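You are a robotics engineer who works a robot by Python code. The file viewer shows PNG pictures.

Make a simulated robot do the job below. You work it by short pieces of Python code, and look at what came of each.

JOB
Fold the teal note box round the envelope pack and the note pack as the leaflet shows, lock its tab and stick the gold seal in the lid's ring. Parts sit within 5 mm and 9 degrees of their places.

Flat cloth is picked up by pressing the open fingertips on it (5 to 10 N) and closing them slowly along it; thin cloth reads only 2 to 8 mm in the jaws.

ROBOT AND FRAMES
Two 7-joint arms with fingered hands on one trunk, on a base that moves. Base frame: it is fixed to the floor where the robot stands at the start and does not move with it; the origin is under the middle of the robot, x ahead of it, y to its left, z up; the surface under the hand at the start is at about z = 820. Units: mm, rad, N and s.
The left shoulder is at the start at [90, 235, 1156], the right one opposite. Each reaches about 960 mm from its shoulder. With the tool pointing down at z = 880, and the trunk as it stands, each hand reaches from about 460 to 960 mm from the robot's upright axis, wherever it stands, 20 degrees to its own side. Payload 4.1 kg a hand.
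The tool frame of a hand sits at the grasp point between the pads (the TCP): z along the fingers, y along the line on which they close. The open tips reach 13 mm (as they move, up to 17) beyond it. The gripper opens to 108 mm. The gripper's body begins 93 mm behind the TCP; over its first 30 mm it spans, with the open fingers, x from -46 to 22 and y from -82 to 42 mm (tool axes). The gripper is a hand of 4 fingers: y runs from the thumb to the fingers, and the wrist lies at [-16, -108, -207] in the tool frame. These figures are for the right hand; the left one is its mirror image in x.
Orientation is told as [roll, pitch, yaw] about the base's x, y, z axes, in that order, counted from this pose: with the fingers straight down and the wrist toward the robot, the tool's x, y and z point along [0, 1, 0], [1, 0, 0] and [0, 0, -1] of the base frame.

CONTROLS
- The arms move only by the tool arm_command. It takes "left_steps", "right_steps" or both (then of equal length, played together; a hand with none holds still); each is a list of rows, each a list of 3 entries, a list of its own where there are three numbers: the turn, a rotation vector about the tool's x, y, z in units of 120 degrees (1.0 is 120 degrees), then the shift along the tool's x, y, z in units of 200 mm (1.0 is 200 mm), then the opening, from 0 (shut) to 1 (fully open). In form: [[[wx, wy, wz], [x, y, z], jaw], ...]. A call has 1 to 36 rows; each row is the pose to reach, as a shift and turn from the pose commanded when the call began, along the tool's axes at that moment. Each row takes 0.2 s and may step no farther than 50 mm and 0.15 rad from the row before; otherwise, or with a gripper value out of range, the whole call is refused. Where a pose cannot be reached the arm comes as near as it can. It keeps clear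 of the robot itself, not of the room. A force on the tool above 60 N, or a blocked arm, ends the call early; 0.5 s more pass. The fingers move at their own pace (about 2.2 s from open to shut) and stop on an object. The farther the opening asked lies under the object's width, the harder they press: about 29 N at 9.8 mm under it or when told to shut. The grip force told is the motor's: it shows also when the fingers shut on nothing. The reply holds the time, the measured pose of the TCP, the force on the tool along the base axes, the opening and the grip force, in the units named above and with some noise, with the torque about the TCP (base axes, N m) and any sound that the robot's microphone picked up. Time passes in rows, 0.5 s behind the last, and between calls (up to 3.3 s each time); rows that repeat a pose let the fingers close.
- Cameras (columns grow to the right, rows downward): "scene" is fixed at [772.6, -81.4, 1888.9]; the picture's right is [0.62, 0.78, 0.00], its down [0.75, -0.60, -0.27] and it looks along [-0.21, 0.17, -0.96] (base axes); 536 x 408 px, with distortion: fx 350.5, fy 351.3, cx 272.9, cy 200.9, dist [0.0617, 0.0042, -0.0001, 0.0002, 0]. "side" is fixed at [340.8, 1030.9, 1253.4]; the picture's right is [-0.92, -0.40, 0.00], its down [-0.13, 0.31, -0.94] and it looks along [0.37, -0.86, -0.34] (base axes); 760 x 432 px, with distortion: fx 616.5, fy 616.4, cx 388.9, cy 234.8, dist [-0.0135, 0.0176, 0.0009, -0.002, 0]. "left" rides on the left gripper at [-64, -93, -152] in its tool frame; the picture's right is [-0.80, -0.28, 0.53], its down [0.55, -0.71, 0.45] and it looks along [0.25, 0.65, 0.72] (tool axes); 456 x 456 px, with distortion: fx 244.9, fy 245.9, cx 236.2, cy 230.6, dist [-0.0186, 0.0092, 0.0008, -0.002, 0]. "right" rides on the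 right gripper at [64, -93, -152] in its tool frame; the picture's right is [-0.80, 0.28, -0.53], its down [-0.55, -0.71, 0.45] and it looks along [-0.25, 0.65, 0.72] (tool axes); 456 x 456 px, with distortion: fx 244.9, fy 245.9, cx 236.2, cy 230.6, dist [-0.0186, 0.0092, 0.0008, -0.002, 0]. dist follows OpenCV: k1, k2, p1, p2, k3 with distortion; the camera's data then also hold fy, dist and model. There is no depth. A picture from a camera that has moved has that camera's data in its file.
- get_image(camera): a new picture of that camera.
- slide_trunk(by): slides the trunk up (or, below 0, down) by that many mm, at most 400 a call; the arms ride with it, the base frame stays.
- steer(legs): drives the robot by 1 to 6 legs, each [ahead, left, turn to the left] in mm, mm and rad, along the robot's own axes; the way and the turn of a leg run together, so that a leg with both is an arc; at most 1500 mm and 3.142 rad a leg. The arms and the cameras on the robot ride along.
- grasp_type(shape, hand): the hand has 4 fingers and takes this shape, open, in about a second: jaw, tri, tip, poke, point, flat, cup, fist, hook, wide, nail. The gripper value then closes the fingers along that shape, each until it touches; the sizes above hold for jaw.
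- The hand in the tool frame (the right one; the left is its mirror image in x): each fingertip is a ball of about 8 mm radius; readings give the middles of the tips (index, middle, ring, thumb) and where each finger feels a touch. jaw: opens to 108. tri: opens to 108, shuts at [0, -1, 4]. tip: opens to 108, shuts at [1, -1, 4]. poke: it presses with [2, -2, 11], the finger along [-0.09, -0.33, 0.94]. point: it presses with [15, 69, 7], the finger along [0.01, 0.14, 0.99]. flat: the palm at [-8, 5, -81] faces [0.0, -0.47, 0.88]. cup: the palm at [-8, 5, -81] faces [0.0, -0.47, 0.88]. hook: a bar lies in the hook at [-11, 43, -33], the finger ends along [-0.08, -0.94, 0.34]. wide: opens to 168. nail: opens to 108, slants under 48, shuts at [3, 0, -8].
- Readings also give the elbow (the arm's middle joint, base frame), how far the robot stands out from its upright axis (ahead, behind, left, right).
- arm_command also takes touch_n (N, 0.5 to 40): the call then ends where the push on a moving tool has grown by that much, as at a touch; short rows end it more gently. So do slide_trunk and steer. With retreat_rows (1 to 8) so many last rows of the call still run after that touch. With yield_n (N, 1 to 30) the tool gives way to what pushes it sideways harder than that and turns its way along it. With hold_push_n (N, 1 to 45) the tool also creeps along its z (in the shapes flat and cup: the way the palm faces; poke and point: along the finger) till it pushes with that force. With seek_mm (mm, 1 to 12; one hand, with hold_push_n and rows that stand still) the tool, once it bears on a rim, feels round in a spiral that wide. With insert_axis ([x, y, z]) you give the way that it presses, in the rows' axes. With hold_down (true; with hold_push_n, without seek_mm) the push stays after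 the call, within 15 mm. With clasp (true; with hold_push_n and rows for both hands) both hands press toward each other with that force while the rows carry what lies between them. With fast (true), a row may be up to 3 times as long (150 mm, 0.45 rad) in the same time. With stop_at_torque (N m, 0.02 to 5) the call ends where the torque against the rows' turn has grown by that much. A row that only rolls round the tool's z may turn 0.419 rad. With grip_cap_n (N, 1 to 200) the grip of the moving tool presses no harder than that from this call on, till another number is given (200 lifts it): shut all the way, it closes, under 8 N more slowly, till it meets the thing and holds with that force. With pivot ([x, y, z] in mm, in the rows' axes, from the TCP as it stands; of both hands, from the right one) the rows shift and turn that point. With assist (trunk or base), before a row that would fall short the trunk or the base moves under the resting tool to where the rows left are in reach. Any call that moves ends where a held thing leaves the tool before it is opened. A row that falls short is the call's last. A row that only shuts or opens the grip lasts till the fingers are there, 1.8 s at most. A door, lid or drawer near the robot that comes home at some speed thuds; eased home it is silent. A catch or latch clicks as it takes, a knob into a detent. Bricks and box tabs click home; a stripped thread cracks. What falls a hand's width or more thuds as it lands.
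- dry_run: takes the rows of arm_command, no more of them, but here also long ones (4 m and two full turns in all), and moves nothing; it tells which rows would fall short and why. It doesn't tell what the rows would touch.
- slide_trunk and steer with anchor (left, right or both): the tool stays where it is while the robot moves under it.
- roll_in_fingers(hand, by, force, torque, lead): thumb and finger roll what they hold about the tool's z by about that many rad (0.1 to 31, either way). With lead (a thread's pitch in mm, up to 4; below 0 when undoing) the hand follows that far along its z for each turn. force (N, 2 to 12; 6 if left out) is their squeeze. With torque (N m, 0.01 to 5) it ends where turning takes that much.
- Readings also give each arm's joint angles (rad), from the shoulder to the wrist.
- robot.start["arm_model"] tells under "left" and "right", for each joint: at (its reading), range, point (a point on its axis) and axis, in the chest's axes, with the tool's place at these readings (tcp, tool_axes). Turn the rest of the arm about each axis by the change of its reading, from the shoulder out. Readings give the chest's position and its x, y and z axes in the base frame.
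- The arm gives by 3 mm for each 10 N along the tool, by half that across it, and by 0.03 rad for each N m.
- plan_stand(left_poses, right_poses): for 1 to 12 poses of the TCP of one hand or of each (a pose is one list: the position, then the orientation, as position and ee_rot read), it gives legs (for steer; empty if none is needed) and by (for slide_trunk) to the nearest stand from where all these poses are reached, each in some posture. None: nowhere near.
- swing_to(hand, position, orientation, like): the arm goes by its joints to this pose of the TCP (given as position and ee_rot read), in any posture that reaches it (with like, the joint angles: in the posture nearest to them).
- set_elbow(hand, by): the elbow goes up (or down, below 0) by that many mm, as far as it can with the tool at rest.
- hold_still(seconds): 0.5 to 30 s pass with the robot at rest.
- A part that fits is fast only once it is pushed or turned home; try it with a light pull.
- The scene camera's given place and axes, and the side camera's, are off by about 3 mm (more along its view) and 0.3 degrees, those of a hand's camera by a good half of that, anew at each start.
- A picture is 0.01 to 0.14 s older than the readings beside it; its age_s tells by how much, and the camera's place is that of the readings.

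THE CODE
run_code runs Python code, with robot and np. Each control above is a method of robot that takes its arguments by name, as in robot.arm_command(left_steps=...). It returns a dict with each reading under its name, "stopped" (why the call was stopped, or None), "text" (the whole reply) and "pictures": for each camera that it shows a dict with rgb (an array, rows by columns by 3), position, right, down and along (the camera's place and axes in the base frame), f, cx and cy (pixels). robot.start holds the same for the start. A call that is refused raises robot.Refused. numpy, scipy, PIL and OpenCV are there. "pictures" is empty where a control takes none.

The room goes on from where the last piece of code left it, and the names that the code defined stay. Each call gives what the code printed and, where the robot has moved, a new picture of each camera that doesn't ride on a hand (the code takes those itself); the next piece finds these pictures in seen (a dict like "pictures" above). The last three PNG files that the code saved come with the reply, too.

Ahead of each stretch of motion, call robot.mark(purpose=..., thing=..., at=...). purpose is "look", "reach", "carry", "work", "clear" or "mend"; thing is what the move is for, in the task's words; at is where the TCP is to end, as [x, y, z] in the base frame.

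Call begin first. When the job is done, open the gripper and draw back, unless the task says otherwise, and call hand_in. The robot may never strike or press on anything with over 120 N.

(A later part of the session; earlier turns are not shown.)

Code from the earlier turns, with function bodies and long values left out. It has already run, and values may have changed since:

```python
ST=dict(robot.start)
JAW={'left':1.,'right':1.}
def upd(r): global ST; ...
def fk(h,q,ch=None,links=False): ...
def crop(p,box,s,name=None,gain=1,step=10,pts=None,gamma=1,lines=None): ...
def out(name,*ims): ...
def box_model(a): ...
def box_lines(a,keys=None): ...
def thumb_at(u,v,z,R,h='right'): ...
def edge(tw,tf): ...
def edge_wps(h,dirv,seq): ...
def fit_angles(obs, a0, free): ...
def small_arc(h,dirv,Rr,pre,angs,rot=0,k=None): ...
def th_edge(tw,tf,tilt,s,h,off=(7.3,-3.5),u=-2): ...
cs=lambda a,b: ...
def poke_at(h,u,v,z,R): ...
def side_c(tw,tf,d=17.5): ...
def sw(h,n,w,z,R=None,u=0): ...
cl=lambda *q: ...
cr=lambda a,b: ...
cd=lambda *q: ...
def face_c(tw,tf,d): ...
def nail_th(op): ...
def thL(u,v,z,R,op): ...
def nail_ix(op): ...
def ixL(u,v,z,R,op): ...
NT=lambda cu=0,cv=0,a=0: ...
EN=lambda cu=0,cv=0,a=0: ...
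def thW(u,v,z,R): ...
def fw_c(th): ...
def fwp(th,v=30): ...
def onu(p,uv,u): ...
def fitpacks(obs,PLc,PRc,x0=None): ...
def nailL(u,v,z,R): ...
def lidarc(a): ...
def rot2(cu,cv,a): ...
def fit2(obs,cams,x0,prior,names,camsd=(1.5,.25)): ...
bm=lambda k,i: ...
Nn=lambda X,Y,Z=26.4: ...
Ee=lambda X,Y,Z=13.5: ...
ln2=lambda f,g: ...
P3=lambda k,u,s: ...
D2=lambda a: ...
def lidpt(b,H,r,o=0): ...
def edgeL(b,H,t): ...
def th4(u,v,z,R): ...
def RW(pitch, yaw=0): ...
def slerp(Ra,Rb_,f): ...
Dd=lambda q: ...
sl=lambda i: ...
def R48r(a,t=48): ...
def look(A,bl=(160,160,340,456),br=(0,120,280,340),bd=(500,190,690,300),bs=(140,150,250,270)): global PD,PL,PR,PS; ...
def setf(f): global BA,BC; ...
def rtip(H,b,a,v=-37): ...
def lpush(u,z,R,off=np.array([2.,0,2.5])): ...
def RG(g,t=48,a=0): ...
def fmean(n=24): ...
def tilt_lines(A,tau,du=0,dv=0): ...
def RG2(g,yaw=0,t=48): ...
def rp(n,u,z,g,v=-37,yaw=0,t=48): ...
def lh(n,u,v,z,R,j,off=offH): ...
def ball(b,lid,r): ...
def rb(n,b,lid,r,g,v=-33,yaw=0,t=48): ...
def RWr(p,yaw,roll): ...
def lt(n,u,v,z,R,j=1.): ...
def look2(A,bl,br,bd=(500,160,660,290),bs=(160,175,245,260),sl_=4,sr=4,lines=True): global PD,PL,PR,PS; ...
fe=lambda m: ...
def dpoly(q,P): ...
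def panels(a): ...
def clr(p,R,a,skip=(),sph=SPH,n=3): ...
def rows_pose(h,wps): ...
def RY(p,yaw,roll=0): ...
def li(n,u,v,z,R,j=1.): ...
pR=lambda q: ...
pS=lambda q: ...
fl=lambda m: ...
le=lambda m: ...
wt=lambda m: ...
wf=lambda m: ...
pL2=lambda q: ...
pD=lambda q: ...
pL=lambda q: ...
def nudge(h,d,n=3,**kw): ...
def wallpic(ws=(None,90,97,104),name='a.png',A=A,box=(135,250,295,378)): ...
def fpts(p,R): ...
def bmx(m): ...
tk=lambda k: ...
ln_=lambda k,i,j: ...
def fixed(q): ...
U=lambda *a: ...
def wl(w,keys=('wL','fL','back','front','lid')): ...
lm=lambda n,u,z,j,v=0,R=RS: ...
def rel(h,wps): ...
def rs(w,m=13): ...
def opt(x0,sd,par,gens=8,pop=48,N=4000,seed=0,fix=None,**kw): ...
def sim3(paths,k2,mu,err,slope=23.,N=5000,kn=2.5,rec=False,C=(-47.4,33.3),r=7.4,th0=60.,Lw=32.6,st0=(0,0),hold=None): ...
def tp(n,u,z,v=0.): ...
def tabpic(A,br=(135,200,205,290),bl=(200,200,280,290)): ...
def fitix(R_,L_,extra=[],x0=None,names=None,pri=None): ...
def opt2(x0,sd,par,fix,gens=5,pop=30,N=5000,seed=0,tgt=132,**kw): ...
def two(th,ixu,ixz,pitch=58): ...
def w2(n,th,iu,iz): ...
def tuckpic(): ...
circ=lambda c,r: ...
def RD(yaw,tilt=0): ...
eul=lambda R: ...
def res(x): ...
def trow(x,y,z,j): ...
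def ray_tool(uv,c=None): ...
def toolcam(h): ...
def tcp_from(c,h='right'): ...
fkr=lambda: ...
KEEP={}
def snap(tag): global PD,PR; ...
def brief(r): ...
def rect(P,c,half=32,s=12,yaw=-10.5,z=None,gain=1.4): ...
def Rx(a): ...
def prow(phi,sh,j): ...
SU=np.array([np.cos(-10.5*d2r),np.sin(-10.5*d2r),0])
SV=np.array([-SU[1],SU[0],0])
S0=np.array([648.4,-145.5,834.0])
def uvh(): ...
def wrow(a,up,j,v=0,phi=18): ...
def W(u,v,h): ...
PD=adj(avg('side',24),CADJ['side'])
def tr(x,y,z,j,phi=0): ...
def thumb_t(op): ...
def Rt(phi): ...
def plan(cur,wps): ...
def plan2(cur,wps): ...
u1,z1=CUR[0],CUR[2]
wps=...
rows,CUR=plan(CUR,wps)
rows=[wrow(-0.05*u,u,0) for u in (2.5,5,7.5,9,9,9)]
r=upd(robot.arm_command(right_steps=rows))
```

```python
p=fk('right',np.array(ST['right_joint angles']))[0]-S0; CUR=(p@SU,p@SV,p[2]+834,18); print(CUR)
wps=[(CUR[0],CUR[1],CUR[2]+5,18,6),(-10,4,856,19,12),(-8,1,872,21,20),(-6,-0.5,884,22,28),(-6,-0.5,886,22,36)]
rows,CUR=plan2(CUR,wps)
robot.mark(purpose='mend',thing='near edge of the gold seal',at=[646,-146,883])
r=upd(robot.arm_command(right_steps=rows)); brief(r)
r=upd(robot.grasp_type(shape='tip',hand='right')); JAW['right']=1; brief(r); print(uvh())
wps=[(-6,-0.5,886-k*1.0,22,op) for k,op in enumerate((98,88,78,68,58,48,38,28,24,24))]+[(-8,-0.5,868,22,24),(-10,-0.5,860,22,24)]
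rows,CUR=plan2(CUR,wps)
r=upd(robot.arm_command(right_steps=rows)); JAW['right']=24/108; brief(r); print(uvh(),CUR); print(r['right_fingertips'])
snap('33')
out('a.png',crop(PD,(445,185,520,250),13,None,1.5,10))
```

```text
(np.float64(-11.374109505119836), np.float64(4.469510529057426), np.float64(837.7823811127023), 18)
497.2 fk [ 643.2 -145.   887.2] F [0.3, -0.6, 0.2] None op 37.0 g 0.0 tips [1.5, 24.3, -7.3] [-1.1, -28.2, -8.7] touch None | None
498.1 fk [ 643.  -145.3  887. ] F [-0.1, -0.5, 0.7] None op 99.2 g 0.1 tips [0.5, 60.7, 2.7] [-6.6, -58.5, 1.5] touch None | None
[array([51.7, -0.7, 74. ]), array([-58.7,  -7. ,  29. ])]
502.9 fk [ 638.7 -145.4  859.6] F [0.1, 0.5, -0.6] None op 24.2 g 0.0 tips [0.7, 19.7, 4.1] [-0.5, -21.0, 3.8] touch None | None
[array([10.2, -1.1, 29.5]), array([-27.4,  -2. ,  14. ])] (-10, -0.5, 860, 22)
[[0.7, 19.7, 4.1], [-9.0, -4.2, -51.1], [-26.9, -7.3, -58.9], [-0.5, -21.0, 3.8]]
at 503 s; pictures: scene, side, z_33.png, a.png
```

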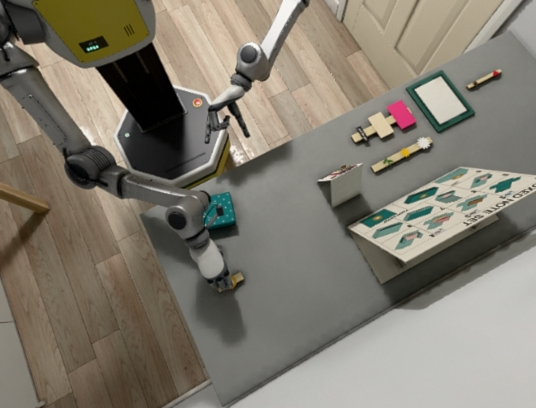

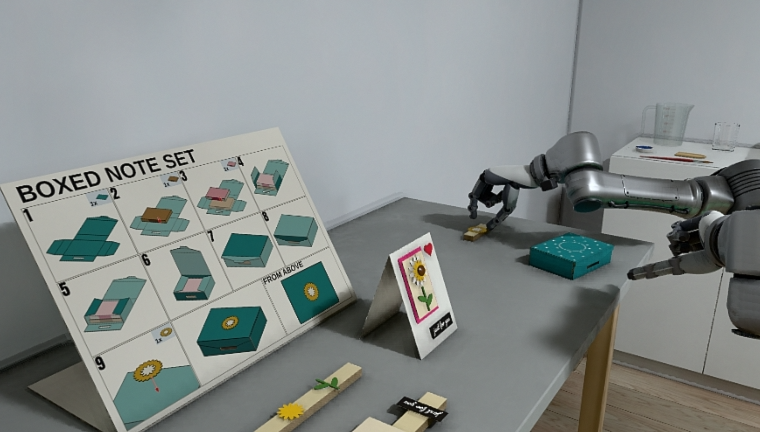

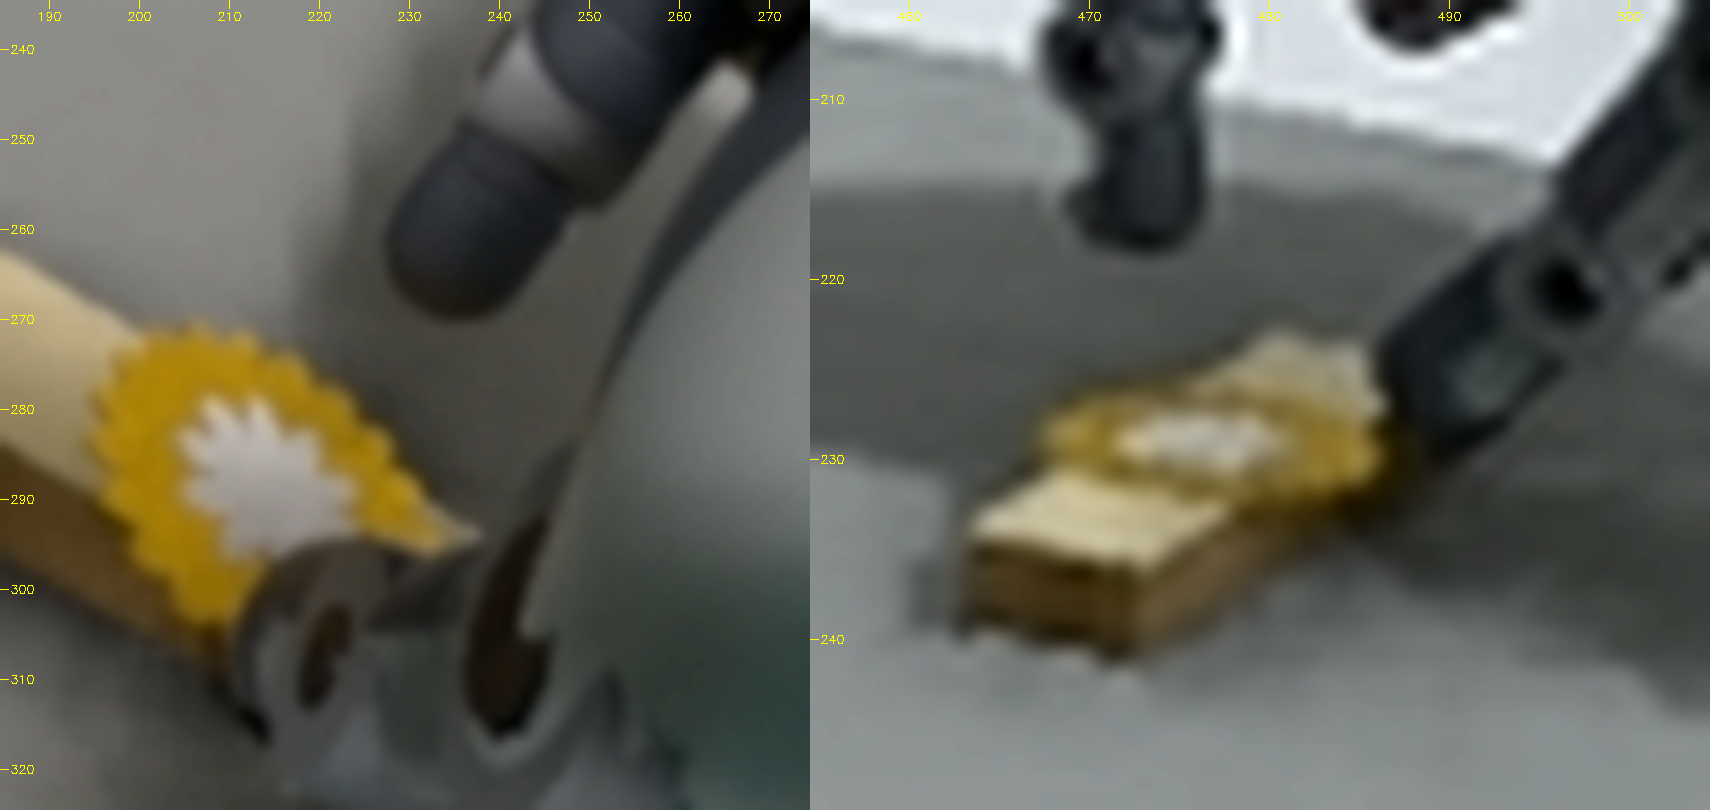

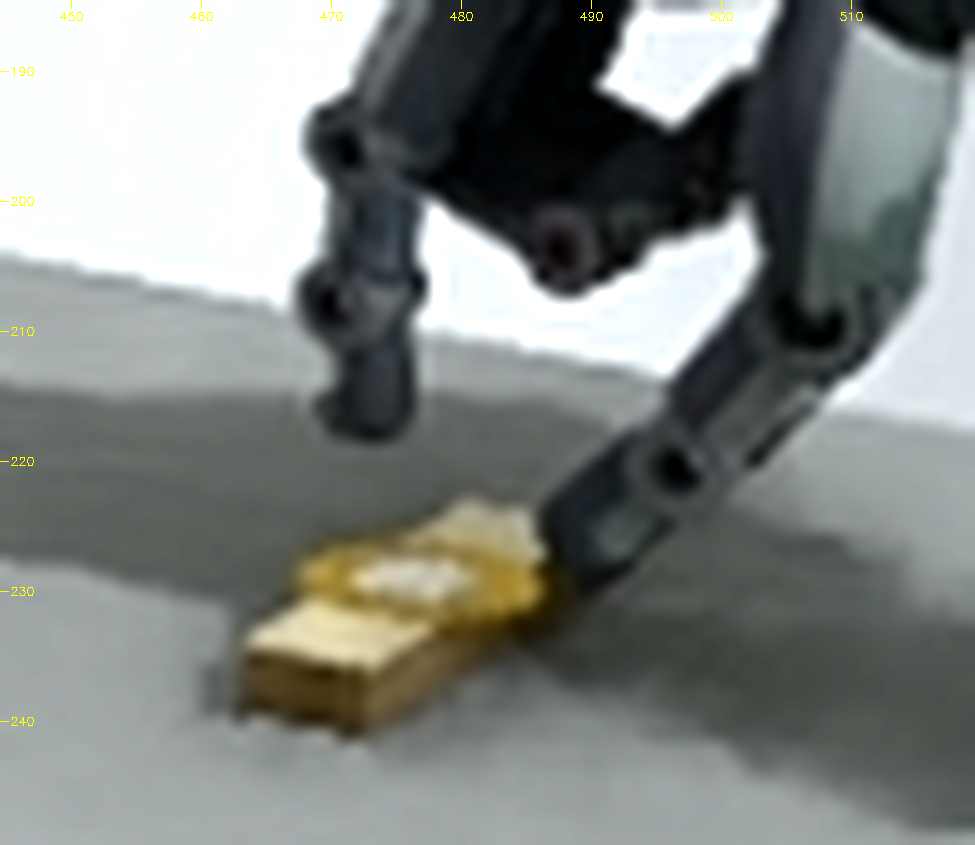

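```python
def thumb_t(op): return np.array([0.0,-(8.3+0.525*op),3.8])
CUR=(-9.8,-1.2,859.7,22)
wps=[(-29.3,845,-1,22,24),(-29.5,839,-0.5,22,24),(-29.3,835.3,0,22,24),(-25,835.2,0,22,24),(-21.5,836,0,22,24),(-19.2,838.3,0,21,24),(-17.6,840.5,-0.3,19,20),(-16.9,841.5,-0.5,18,16),(-16.7,841.6,-0.7,17,12),(-16.7,841.6,-0.7,17,12)]
rows,CUR=plan(CUR,wps)
robot.mark(purpose='reach',thing='near edge of the gold seal',at=[644,-146,844])
r=upd(robot.arm_command(right_steps=rows,grip_cap_n=200)); JAW['right']=12/108; brief(r); print(uvh(),CUR)
snap('34')
```

```text
505.4 fk [ 644.4 -144.   850.5] F [-7.7, 0.8, -0.1] None op 19.3 g 14.0 tips [3.1, 4.1, 0.8] [-0.2, -15.0, 2.1] touch [None, None, None, [-3.2, -16.3, 10.3]] | None
[array([-0. ,  3.9, 17. ]), array([-17.9,   0.7,  10. ])] (np.float64(-3.8489630408860798), np.float64(-0.7), np.float64(849.5025849616115), 17)
at 506 s; pictures: scene, side, z_34.png
```

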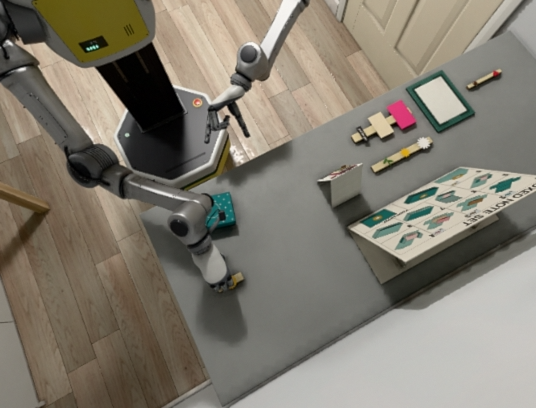

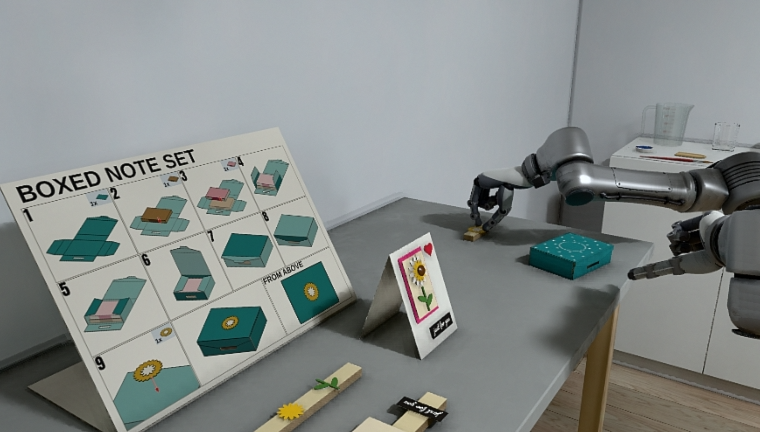

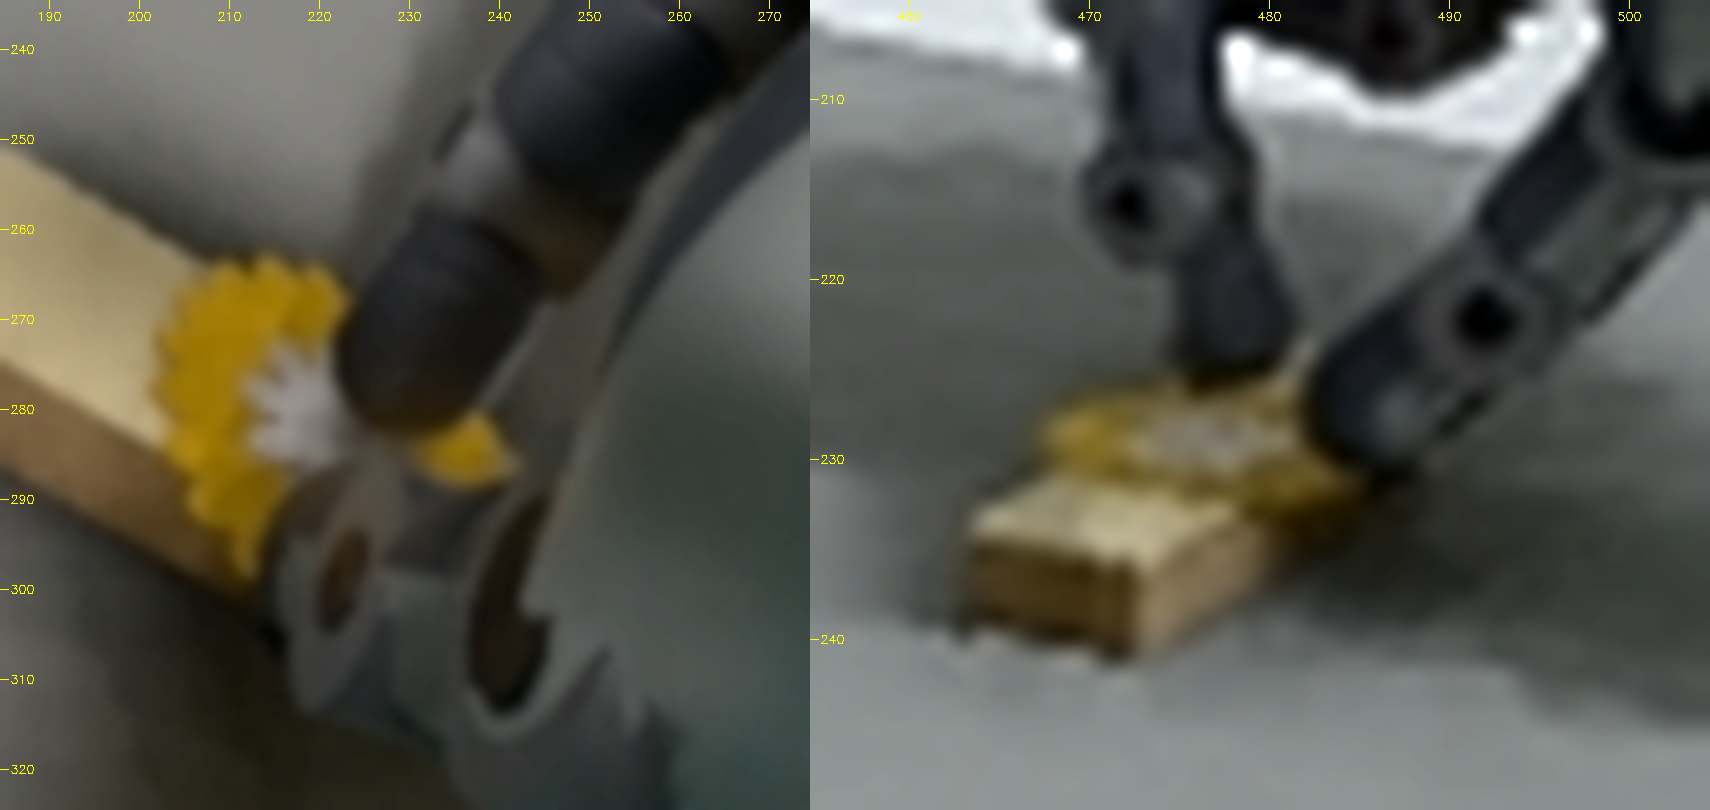

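```python
wps=[(-21,841.6,-1,18,17),(-26,841,-1.3,20,22),(-30,839,-1.5,22,26),(-30.3,835.5,-1.5,22,26),(-30.3,833.3,-1.5,22,26),(-30.3,833.3,-1.5,22,26)]
rows,CUR=plan(CUR,wps)
robot.mark(purpose='mend',thing='near edge of the gold seal',at=[640,-146,842])
r=upd(robot.arm_command(right_steps=rows)); JAW['right']=26/108; brief(r); print(uvh(),CUR)
snap('35')
```

```text
507.1 fk [ 638.1 -144.6  847. ] F [0.1, 0.4, 0.2] None op 24.8 g 0.0 tips [-0.5, 19.9, 4.5] [-1.0, -23.5, 2.6] touch None | None
[array([ 9.9, -1.7, 16.5]), array([-31. ,  -1.8,   1.7])] (np.float64(-11.371819447239481), np.float64(-1.5), np.float64(845.0459133728331), 22)
at 507 s; pictures: scene, side, z_35.png
```

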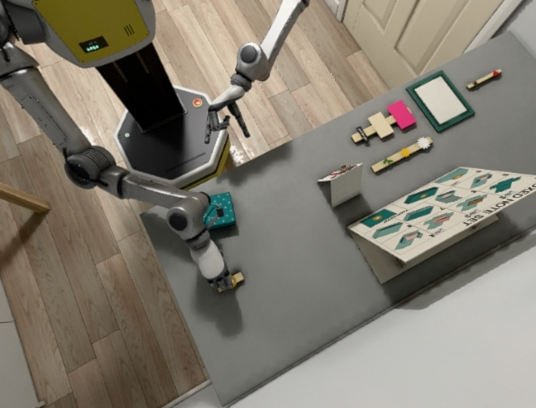

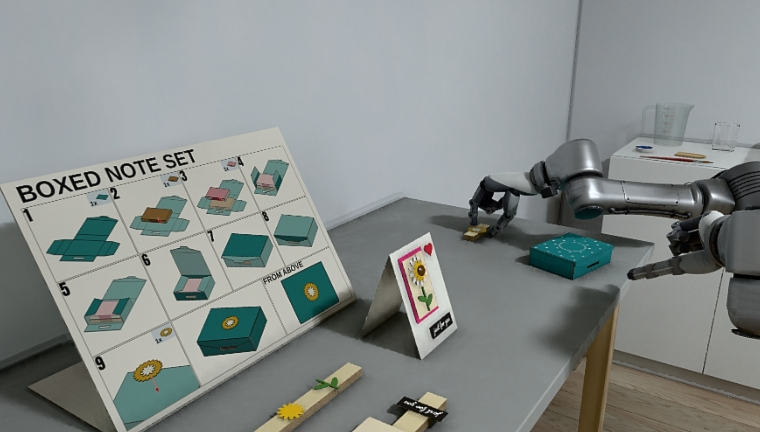

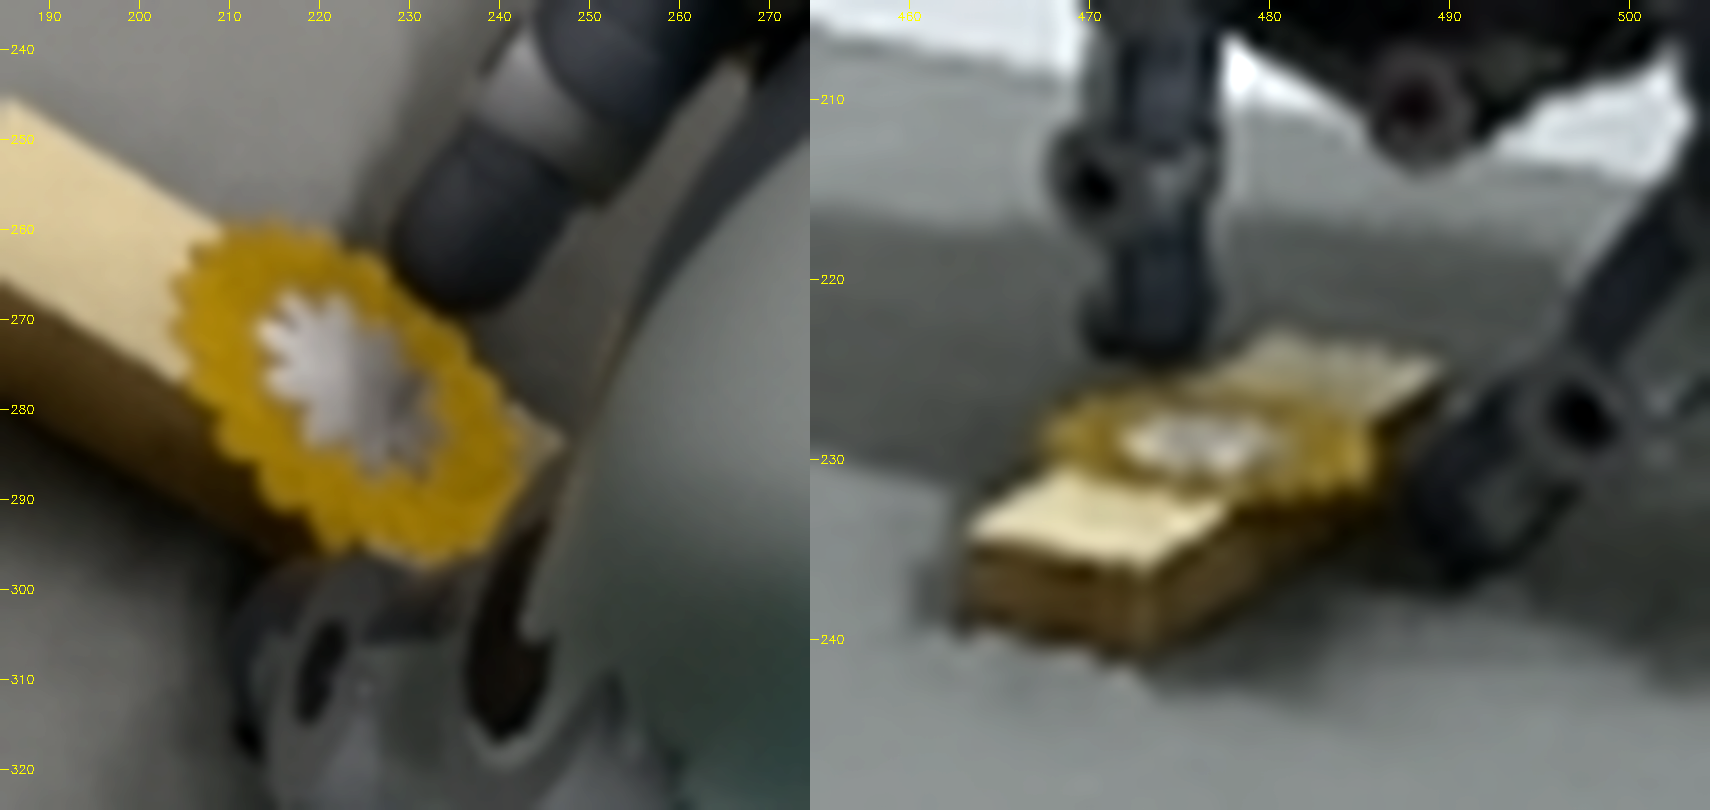

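```python
CUR=(CUR[0]+0.3,CUR[1]+0.5,CUR[2]+2.0,22)
wps=[(-29.5,833.6,-0.5,22,26),(-26,833.5,0,22,26),(-22.5,834.3,0,22,26),(-20.3,837,0,21,26),(-18.6,839.8,-0.3,19,22),(-17.6,841.3,-0.5,18,18),(-17.2,841.8,-0.7,17,14),(-17.2,841.8,-0.7,17,14)]
rows,CUR=plan(CUR,wps)
robot.mark(purpose='reach',thing='near edge of the gold seal',at=[646,-146,845])
r=upd(robot.arm_command(right_steps=rows)); JAW['right']=14/108; brief(r); print(uvh(),CUR)
snap('36')
```

```text
509.2 fk [ 645.4 -147.1  849.1] F [-0.9, -0.2, -0.1] None op 11.4 g 3.4 tips [1.4, 6.1, 1.7] [1.4, -10.2, 1.7] touch [[2.1, 0.1, -0.5], None, None, [1.9, -3.3, 4.5]] | None
[array([ 3.7, -0.8, 15.3]), array([-11.9,  -0.6,  10.4])] (np.float64(-3.3448430471248916), np.float64(-0.7), np.float64(850.0095752515704), 17)
at 509 s; pictures: scene, side, z_36.png
```

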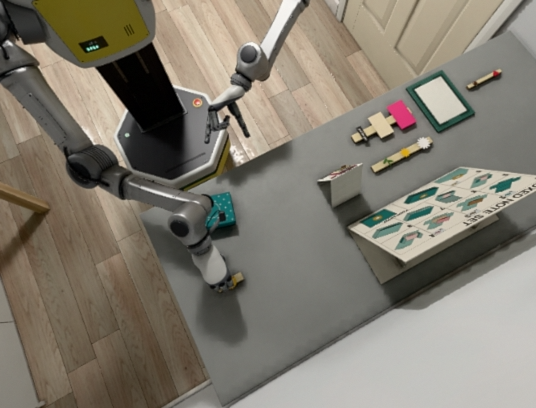

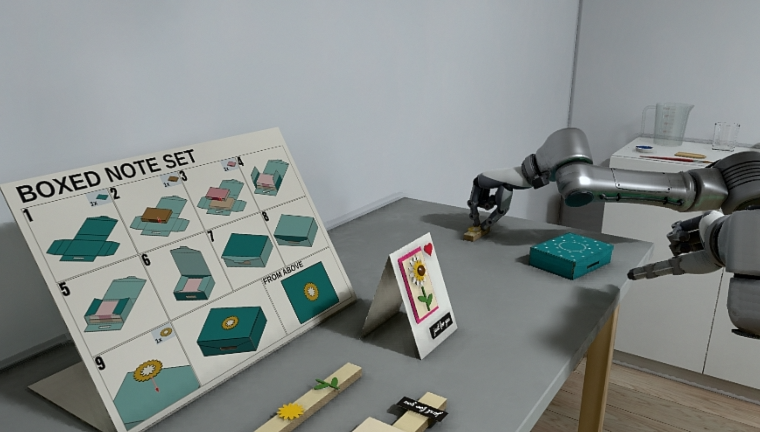

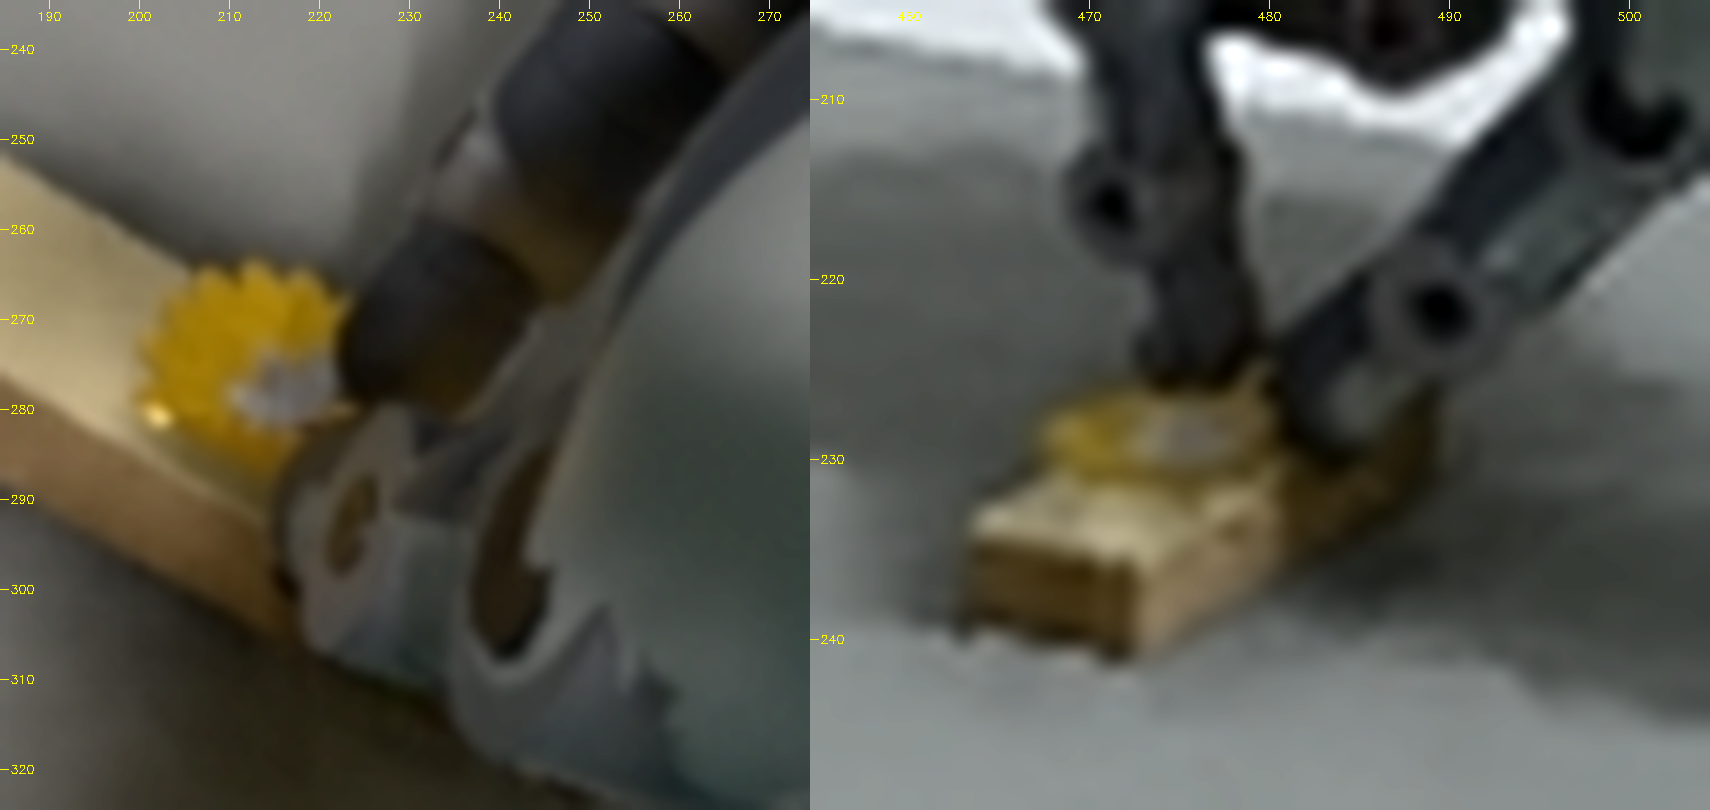

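```python
rows=[wrow(-3.8*f,-2.8*f,14/108,phi=17) for f in (0.2,0.4,0.6,0.8,1,1)]
r=upd(robot.arm_command(right_steps=rows,grip_cap_n=1.5)); brief(r); print(uvh())
r=upd(robot.arm_command(right_steps=[trow(0,0,0,0)]*4,grip_cap_n=200)); JAW['right']=0; brief(r); print(uvh())
snap('37')
```

```text
510.0 fk [ 645.2 -144.4  851.4] F [-1.6, 1.9, 2.2] None op 13.6 g 0.1 tips [-0.6, 14.0, 4.9] [0.0, -16.7, 3.3] touch [None, None, None, [-0.3, -10.3, 1.7]] | stopped in row 2 (right hand): the held thing left the tool; the commanded pose is now the measured one
[array([11.5, -0.3, 17. ]), array([-18.3,   0.6,   9.2])]
512.3 fk [ 645.1 -147.4  848.8] F [-1.8, -1.7, 0.5] [-1.1, -0.19, 0.24] op 0.2 g 28.7 tips [3.4, 0.3, 3.0] [0.6, -9.9, 1.9] touch [[2.6, -3.4, 1.7], None, None, [1.0, -5.2, 3.2]] | None
[array([-1.7,  1. , 12.1]), array([-11.8,  -1.7,  10. ])]
at 512 s; pictures: scene, side, z_37.png
```

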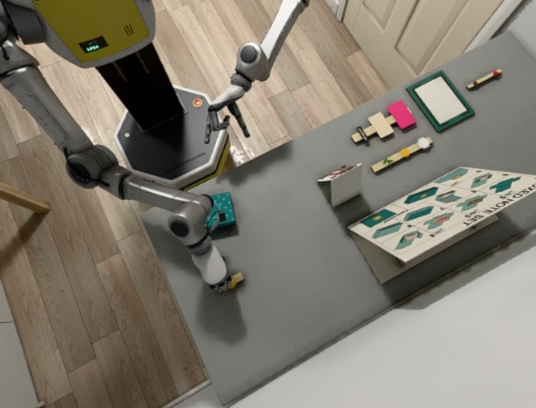

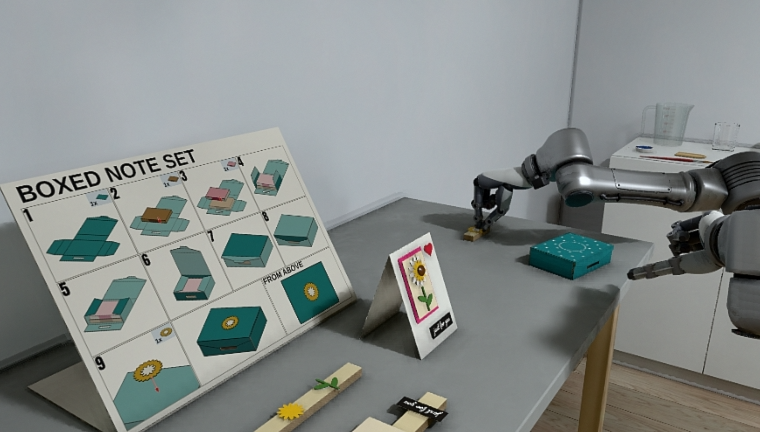

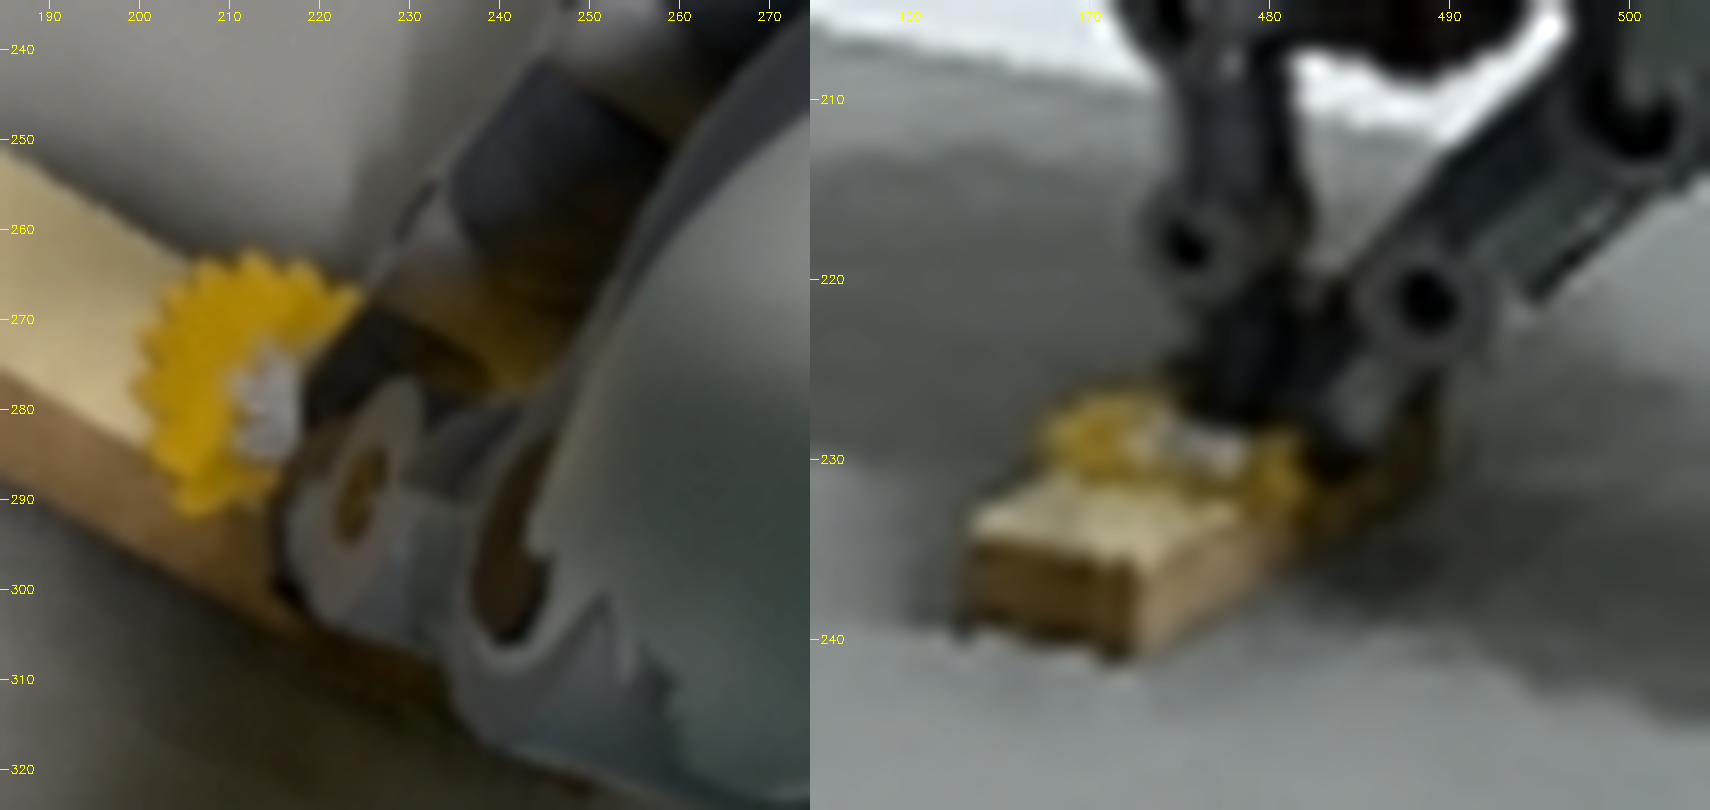

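```python
robot.mark(purpose='work',thing='gold seal (peel it off its batten)',at=[648,-147,860])
def pull(us):
    rows=[wrow(0.1*u,u,0,phi=17) for u in us]
    r=upd(robot.arm_command(right_steps=rows)); brief(r); print('   ',uvh()); return r
r=pull((3,6,9,12,15))
for k in range(3):
    if r['right_ft_force'][2]>-10 or r['stopped'] or r['right_ft_force'][2]<-36: break
    r=pull((2.5,5))
snap('38')
```

```text
513.8 fk [ 647.2 -147.4  853.7] F [-2.6, 2.7, -21.0] None op 0.2 g 29.4 tips [3.4, -1.3, 3.3] [0.2, -12.0, 2.8] touch [[2.8, -5.7, 2.1], None, None, [0.0, -6.8, 4.8]] | None
    [array([-1.1,  1.3, 16.2]), array([-11.5,  -1.7,  13.5])]
515.7 fk [ 647.5 -145.5  865.1] F [0.2, -0.6, -0.9] None op 0.2 g 25.6 tips [2.7, -2.4, 1.6] [0.9, -10.9, 3.9] touch None | None
    [array([-2.6,  2.6, 28.8]), array([-10. ,   0.9,  24.1])]
at 516 s; pictures: scene, side, z_38.png
```

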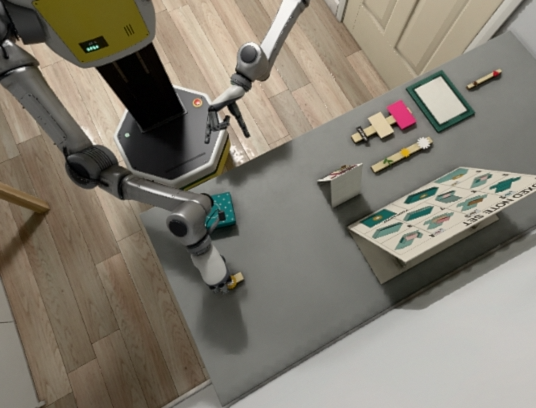

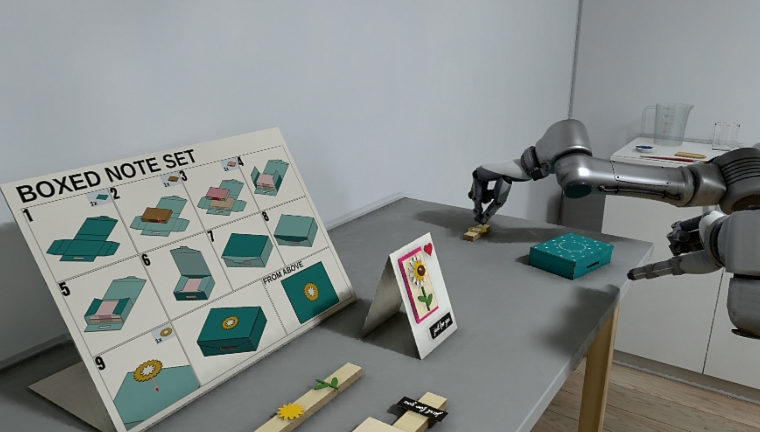

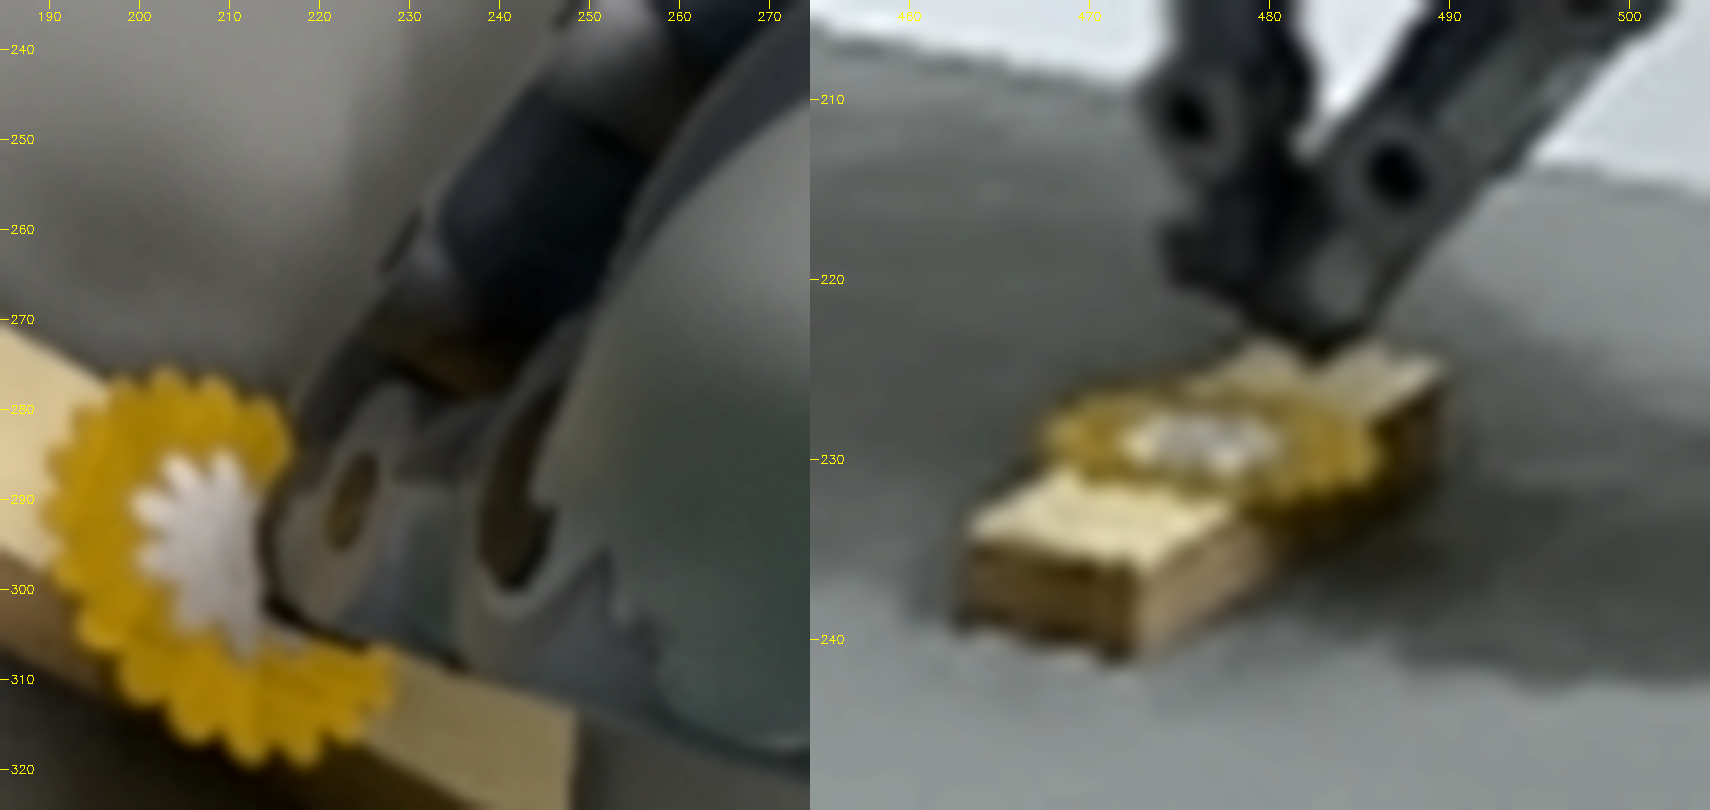

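```python
p=fk('right',np.array(ST['right_joint angles']))[0]-S0; CUR=(p@SU,p@SV,p[2]+834.5,17); print(CUR)
wps=[(CUR[0],CUR[1],CUR[2]+3,15,9),(-0.5,-2,873,11,18),(0,-3,877,7,27),(0.2,-3.5,878,4,36)]
rows,CUR=plan2(CUR,wps)
robot.mark(purpose='mend',thing='gold seal (lever its middle off the batten)',at=[651,-150,839])
r=upd(robot.arm_command(right_steps=rows)); brief(r)
r=upd(robot.grasp_type(shape='nail',hand='right')); JAW['right']=1; brief(r)
wps=[(0.2,-3.5,z,4,op) for z,op in zip((877,875,873,871,868,864,859,853,848,844,842,842),(98,88,78,68,58,48,38,28,28,28,28,28))]
rows,CUR=plan2(CUR,wps)
r=upd(robot.arm_command(right_steps=rows,grip_cap_n=200)); JAW['right']=28/108; brief(r); print(uvh(),CUR)
snap('39')
out('a.png',rect(KEEP['15'][0],(652.3,-146.2,834.9)),rect(KEEP['39'][0],(652.3,-146.2,834.9)))
```

```text
(np.float64(-0.8442166226328853), np.float64(-0.1508951750085093), np.float64(865.5814656072731), 17)
517.4 fk [ 647.3 -148.1  876.4] F [-0.3, 0.2, 0.5] None op 29.8 g 0.0 tips [-0.2, 23.8, 4.0] [-2.1, -24.7, 3.3] touch None | None
518.3 fk [ 646.6 -150.   874.7] F [0.7, -0.4, 0.1] None op 102.3 g 0.0 tips [0.4, 60.1, 4.3] [-6.6, -60.0, 2.3] touch None | None
522.0 fk [ 647.8 -149.9  846. ] F [0.5, -0.3, -0.3] None op 28.1 g 0.1 tips [2.3, 21.9, -7.0] [0.0, -21.8, -9.6] touch None | None
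[array([21.4, -2.4, 20.9]), array([-22.4,  -4.3,  19.8])] (0.2, -3.5, 842, 4)
at 522 s; pictures: scene, side, z_39.png, a.png
```

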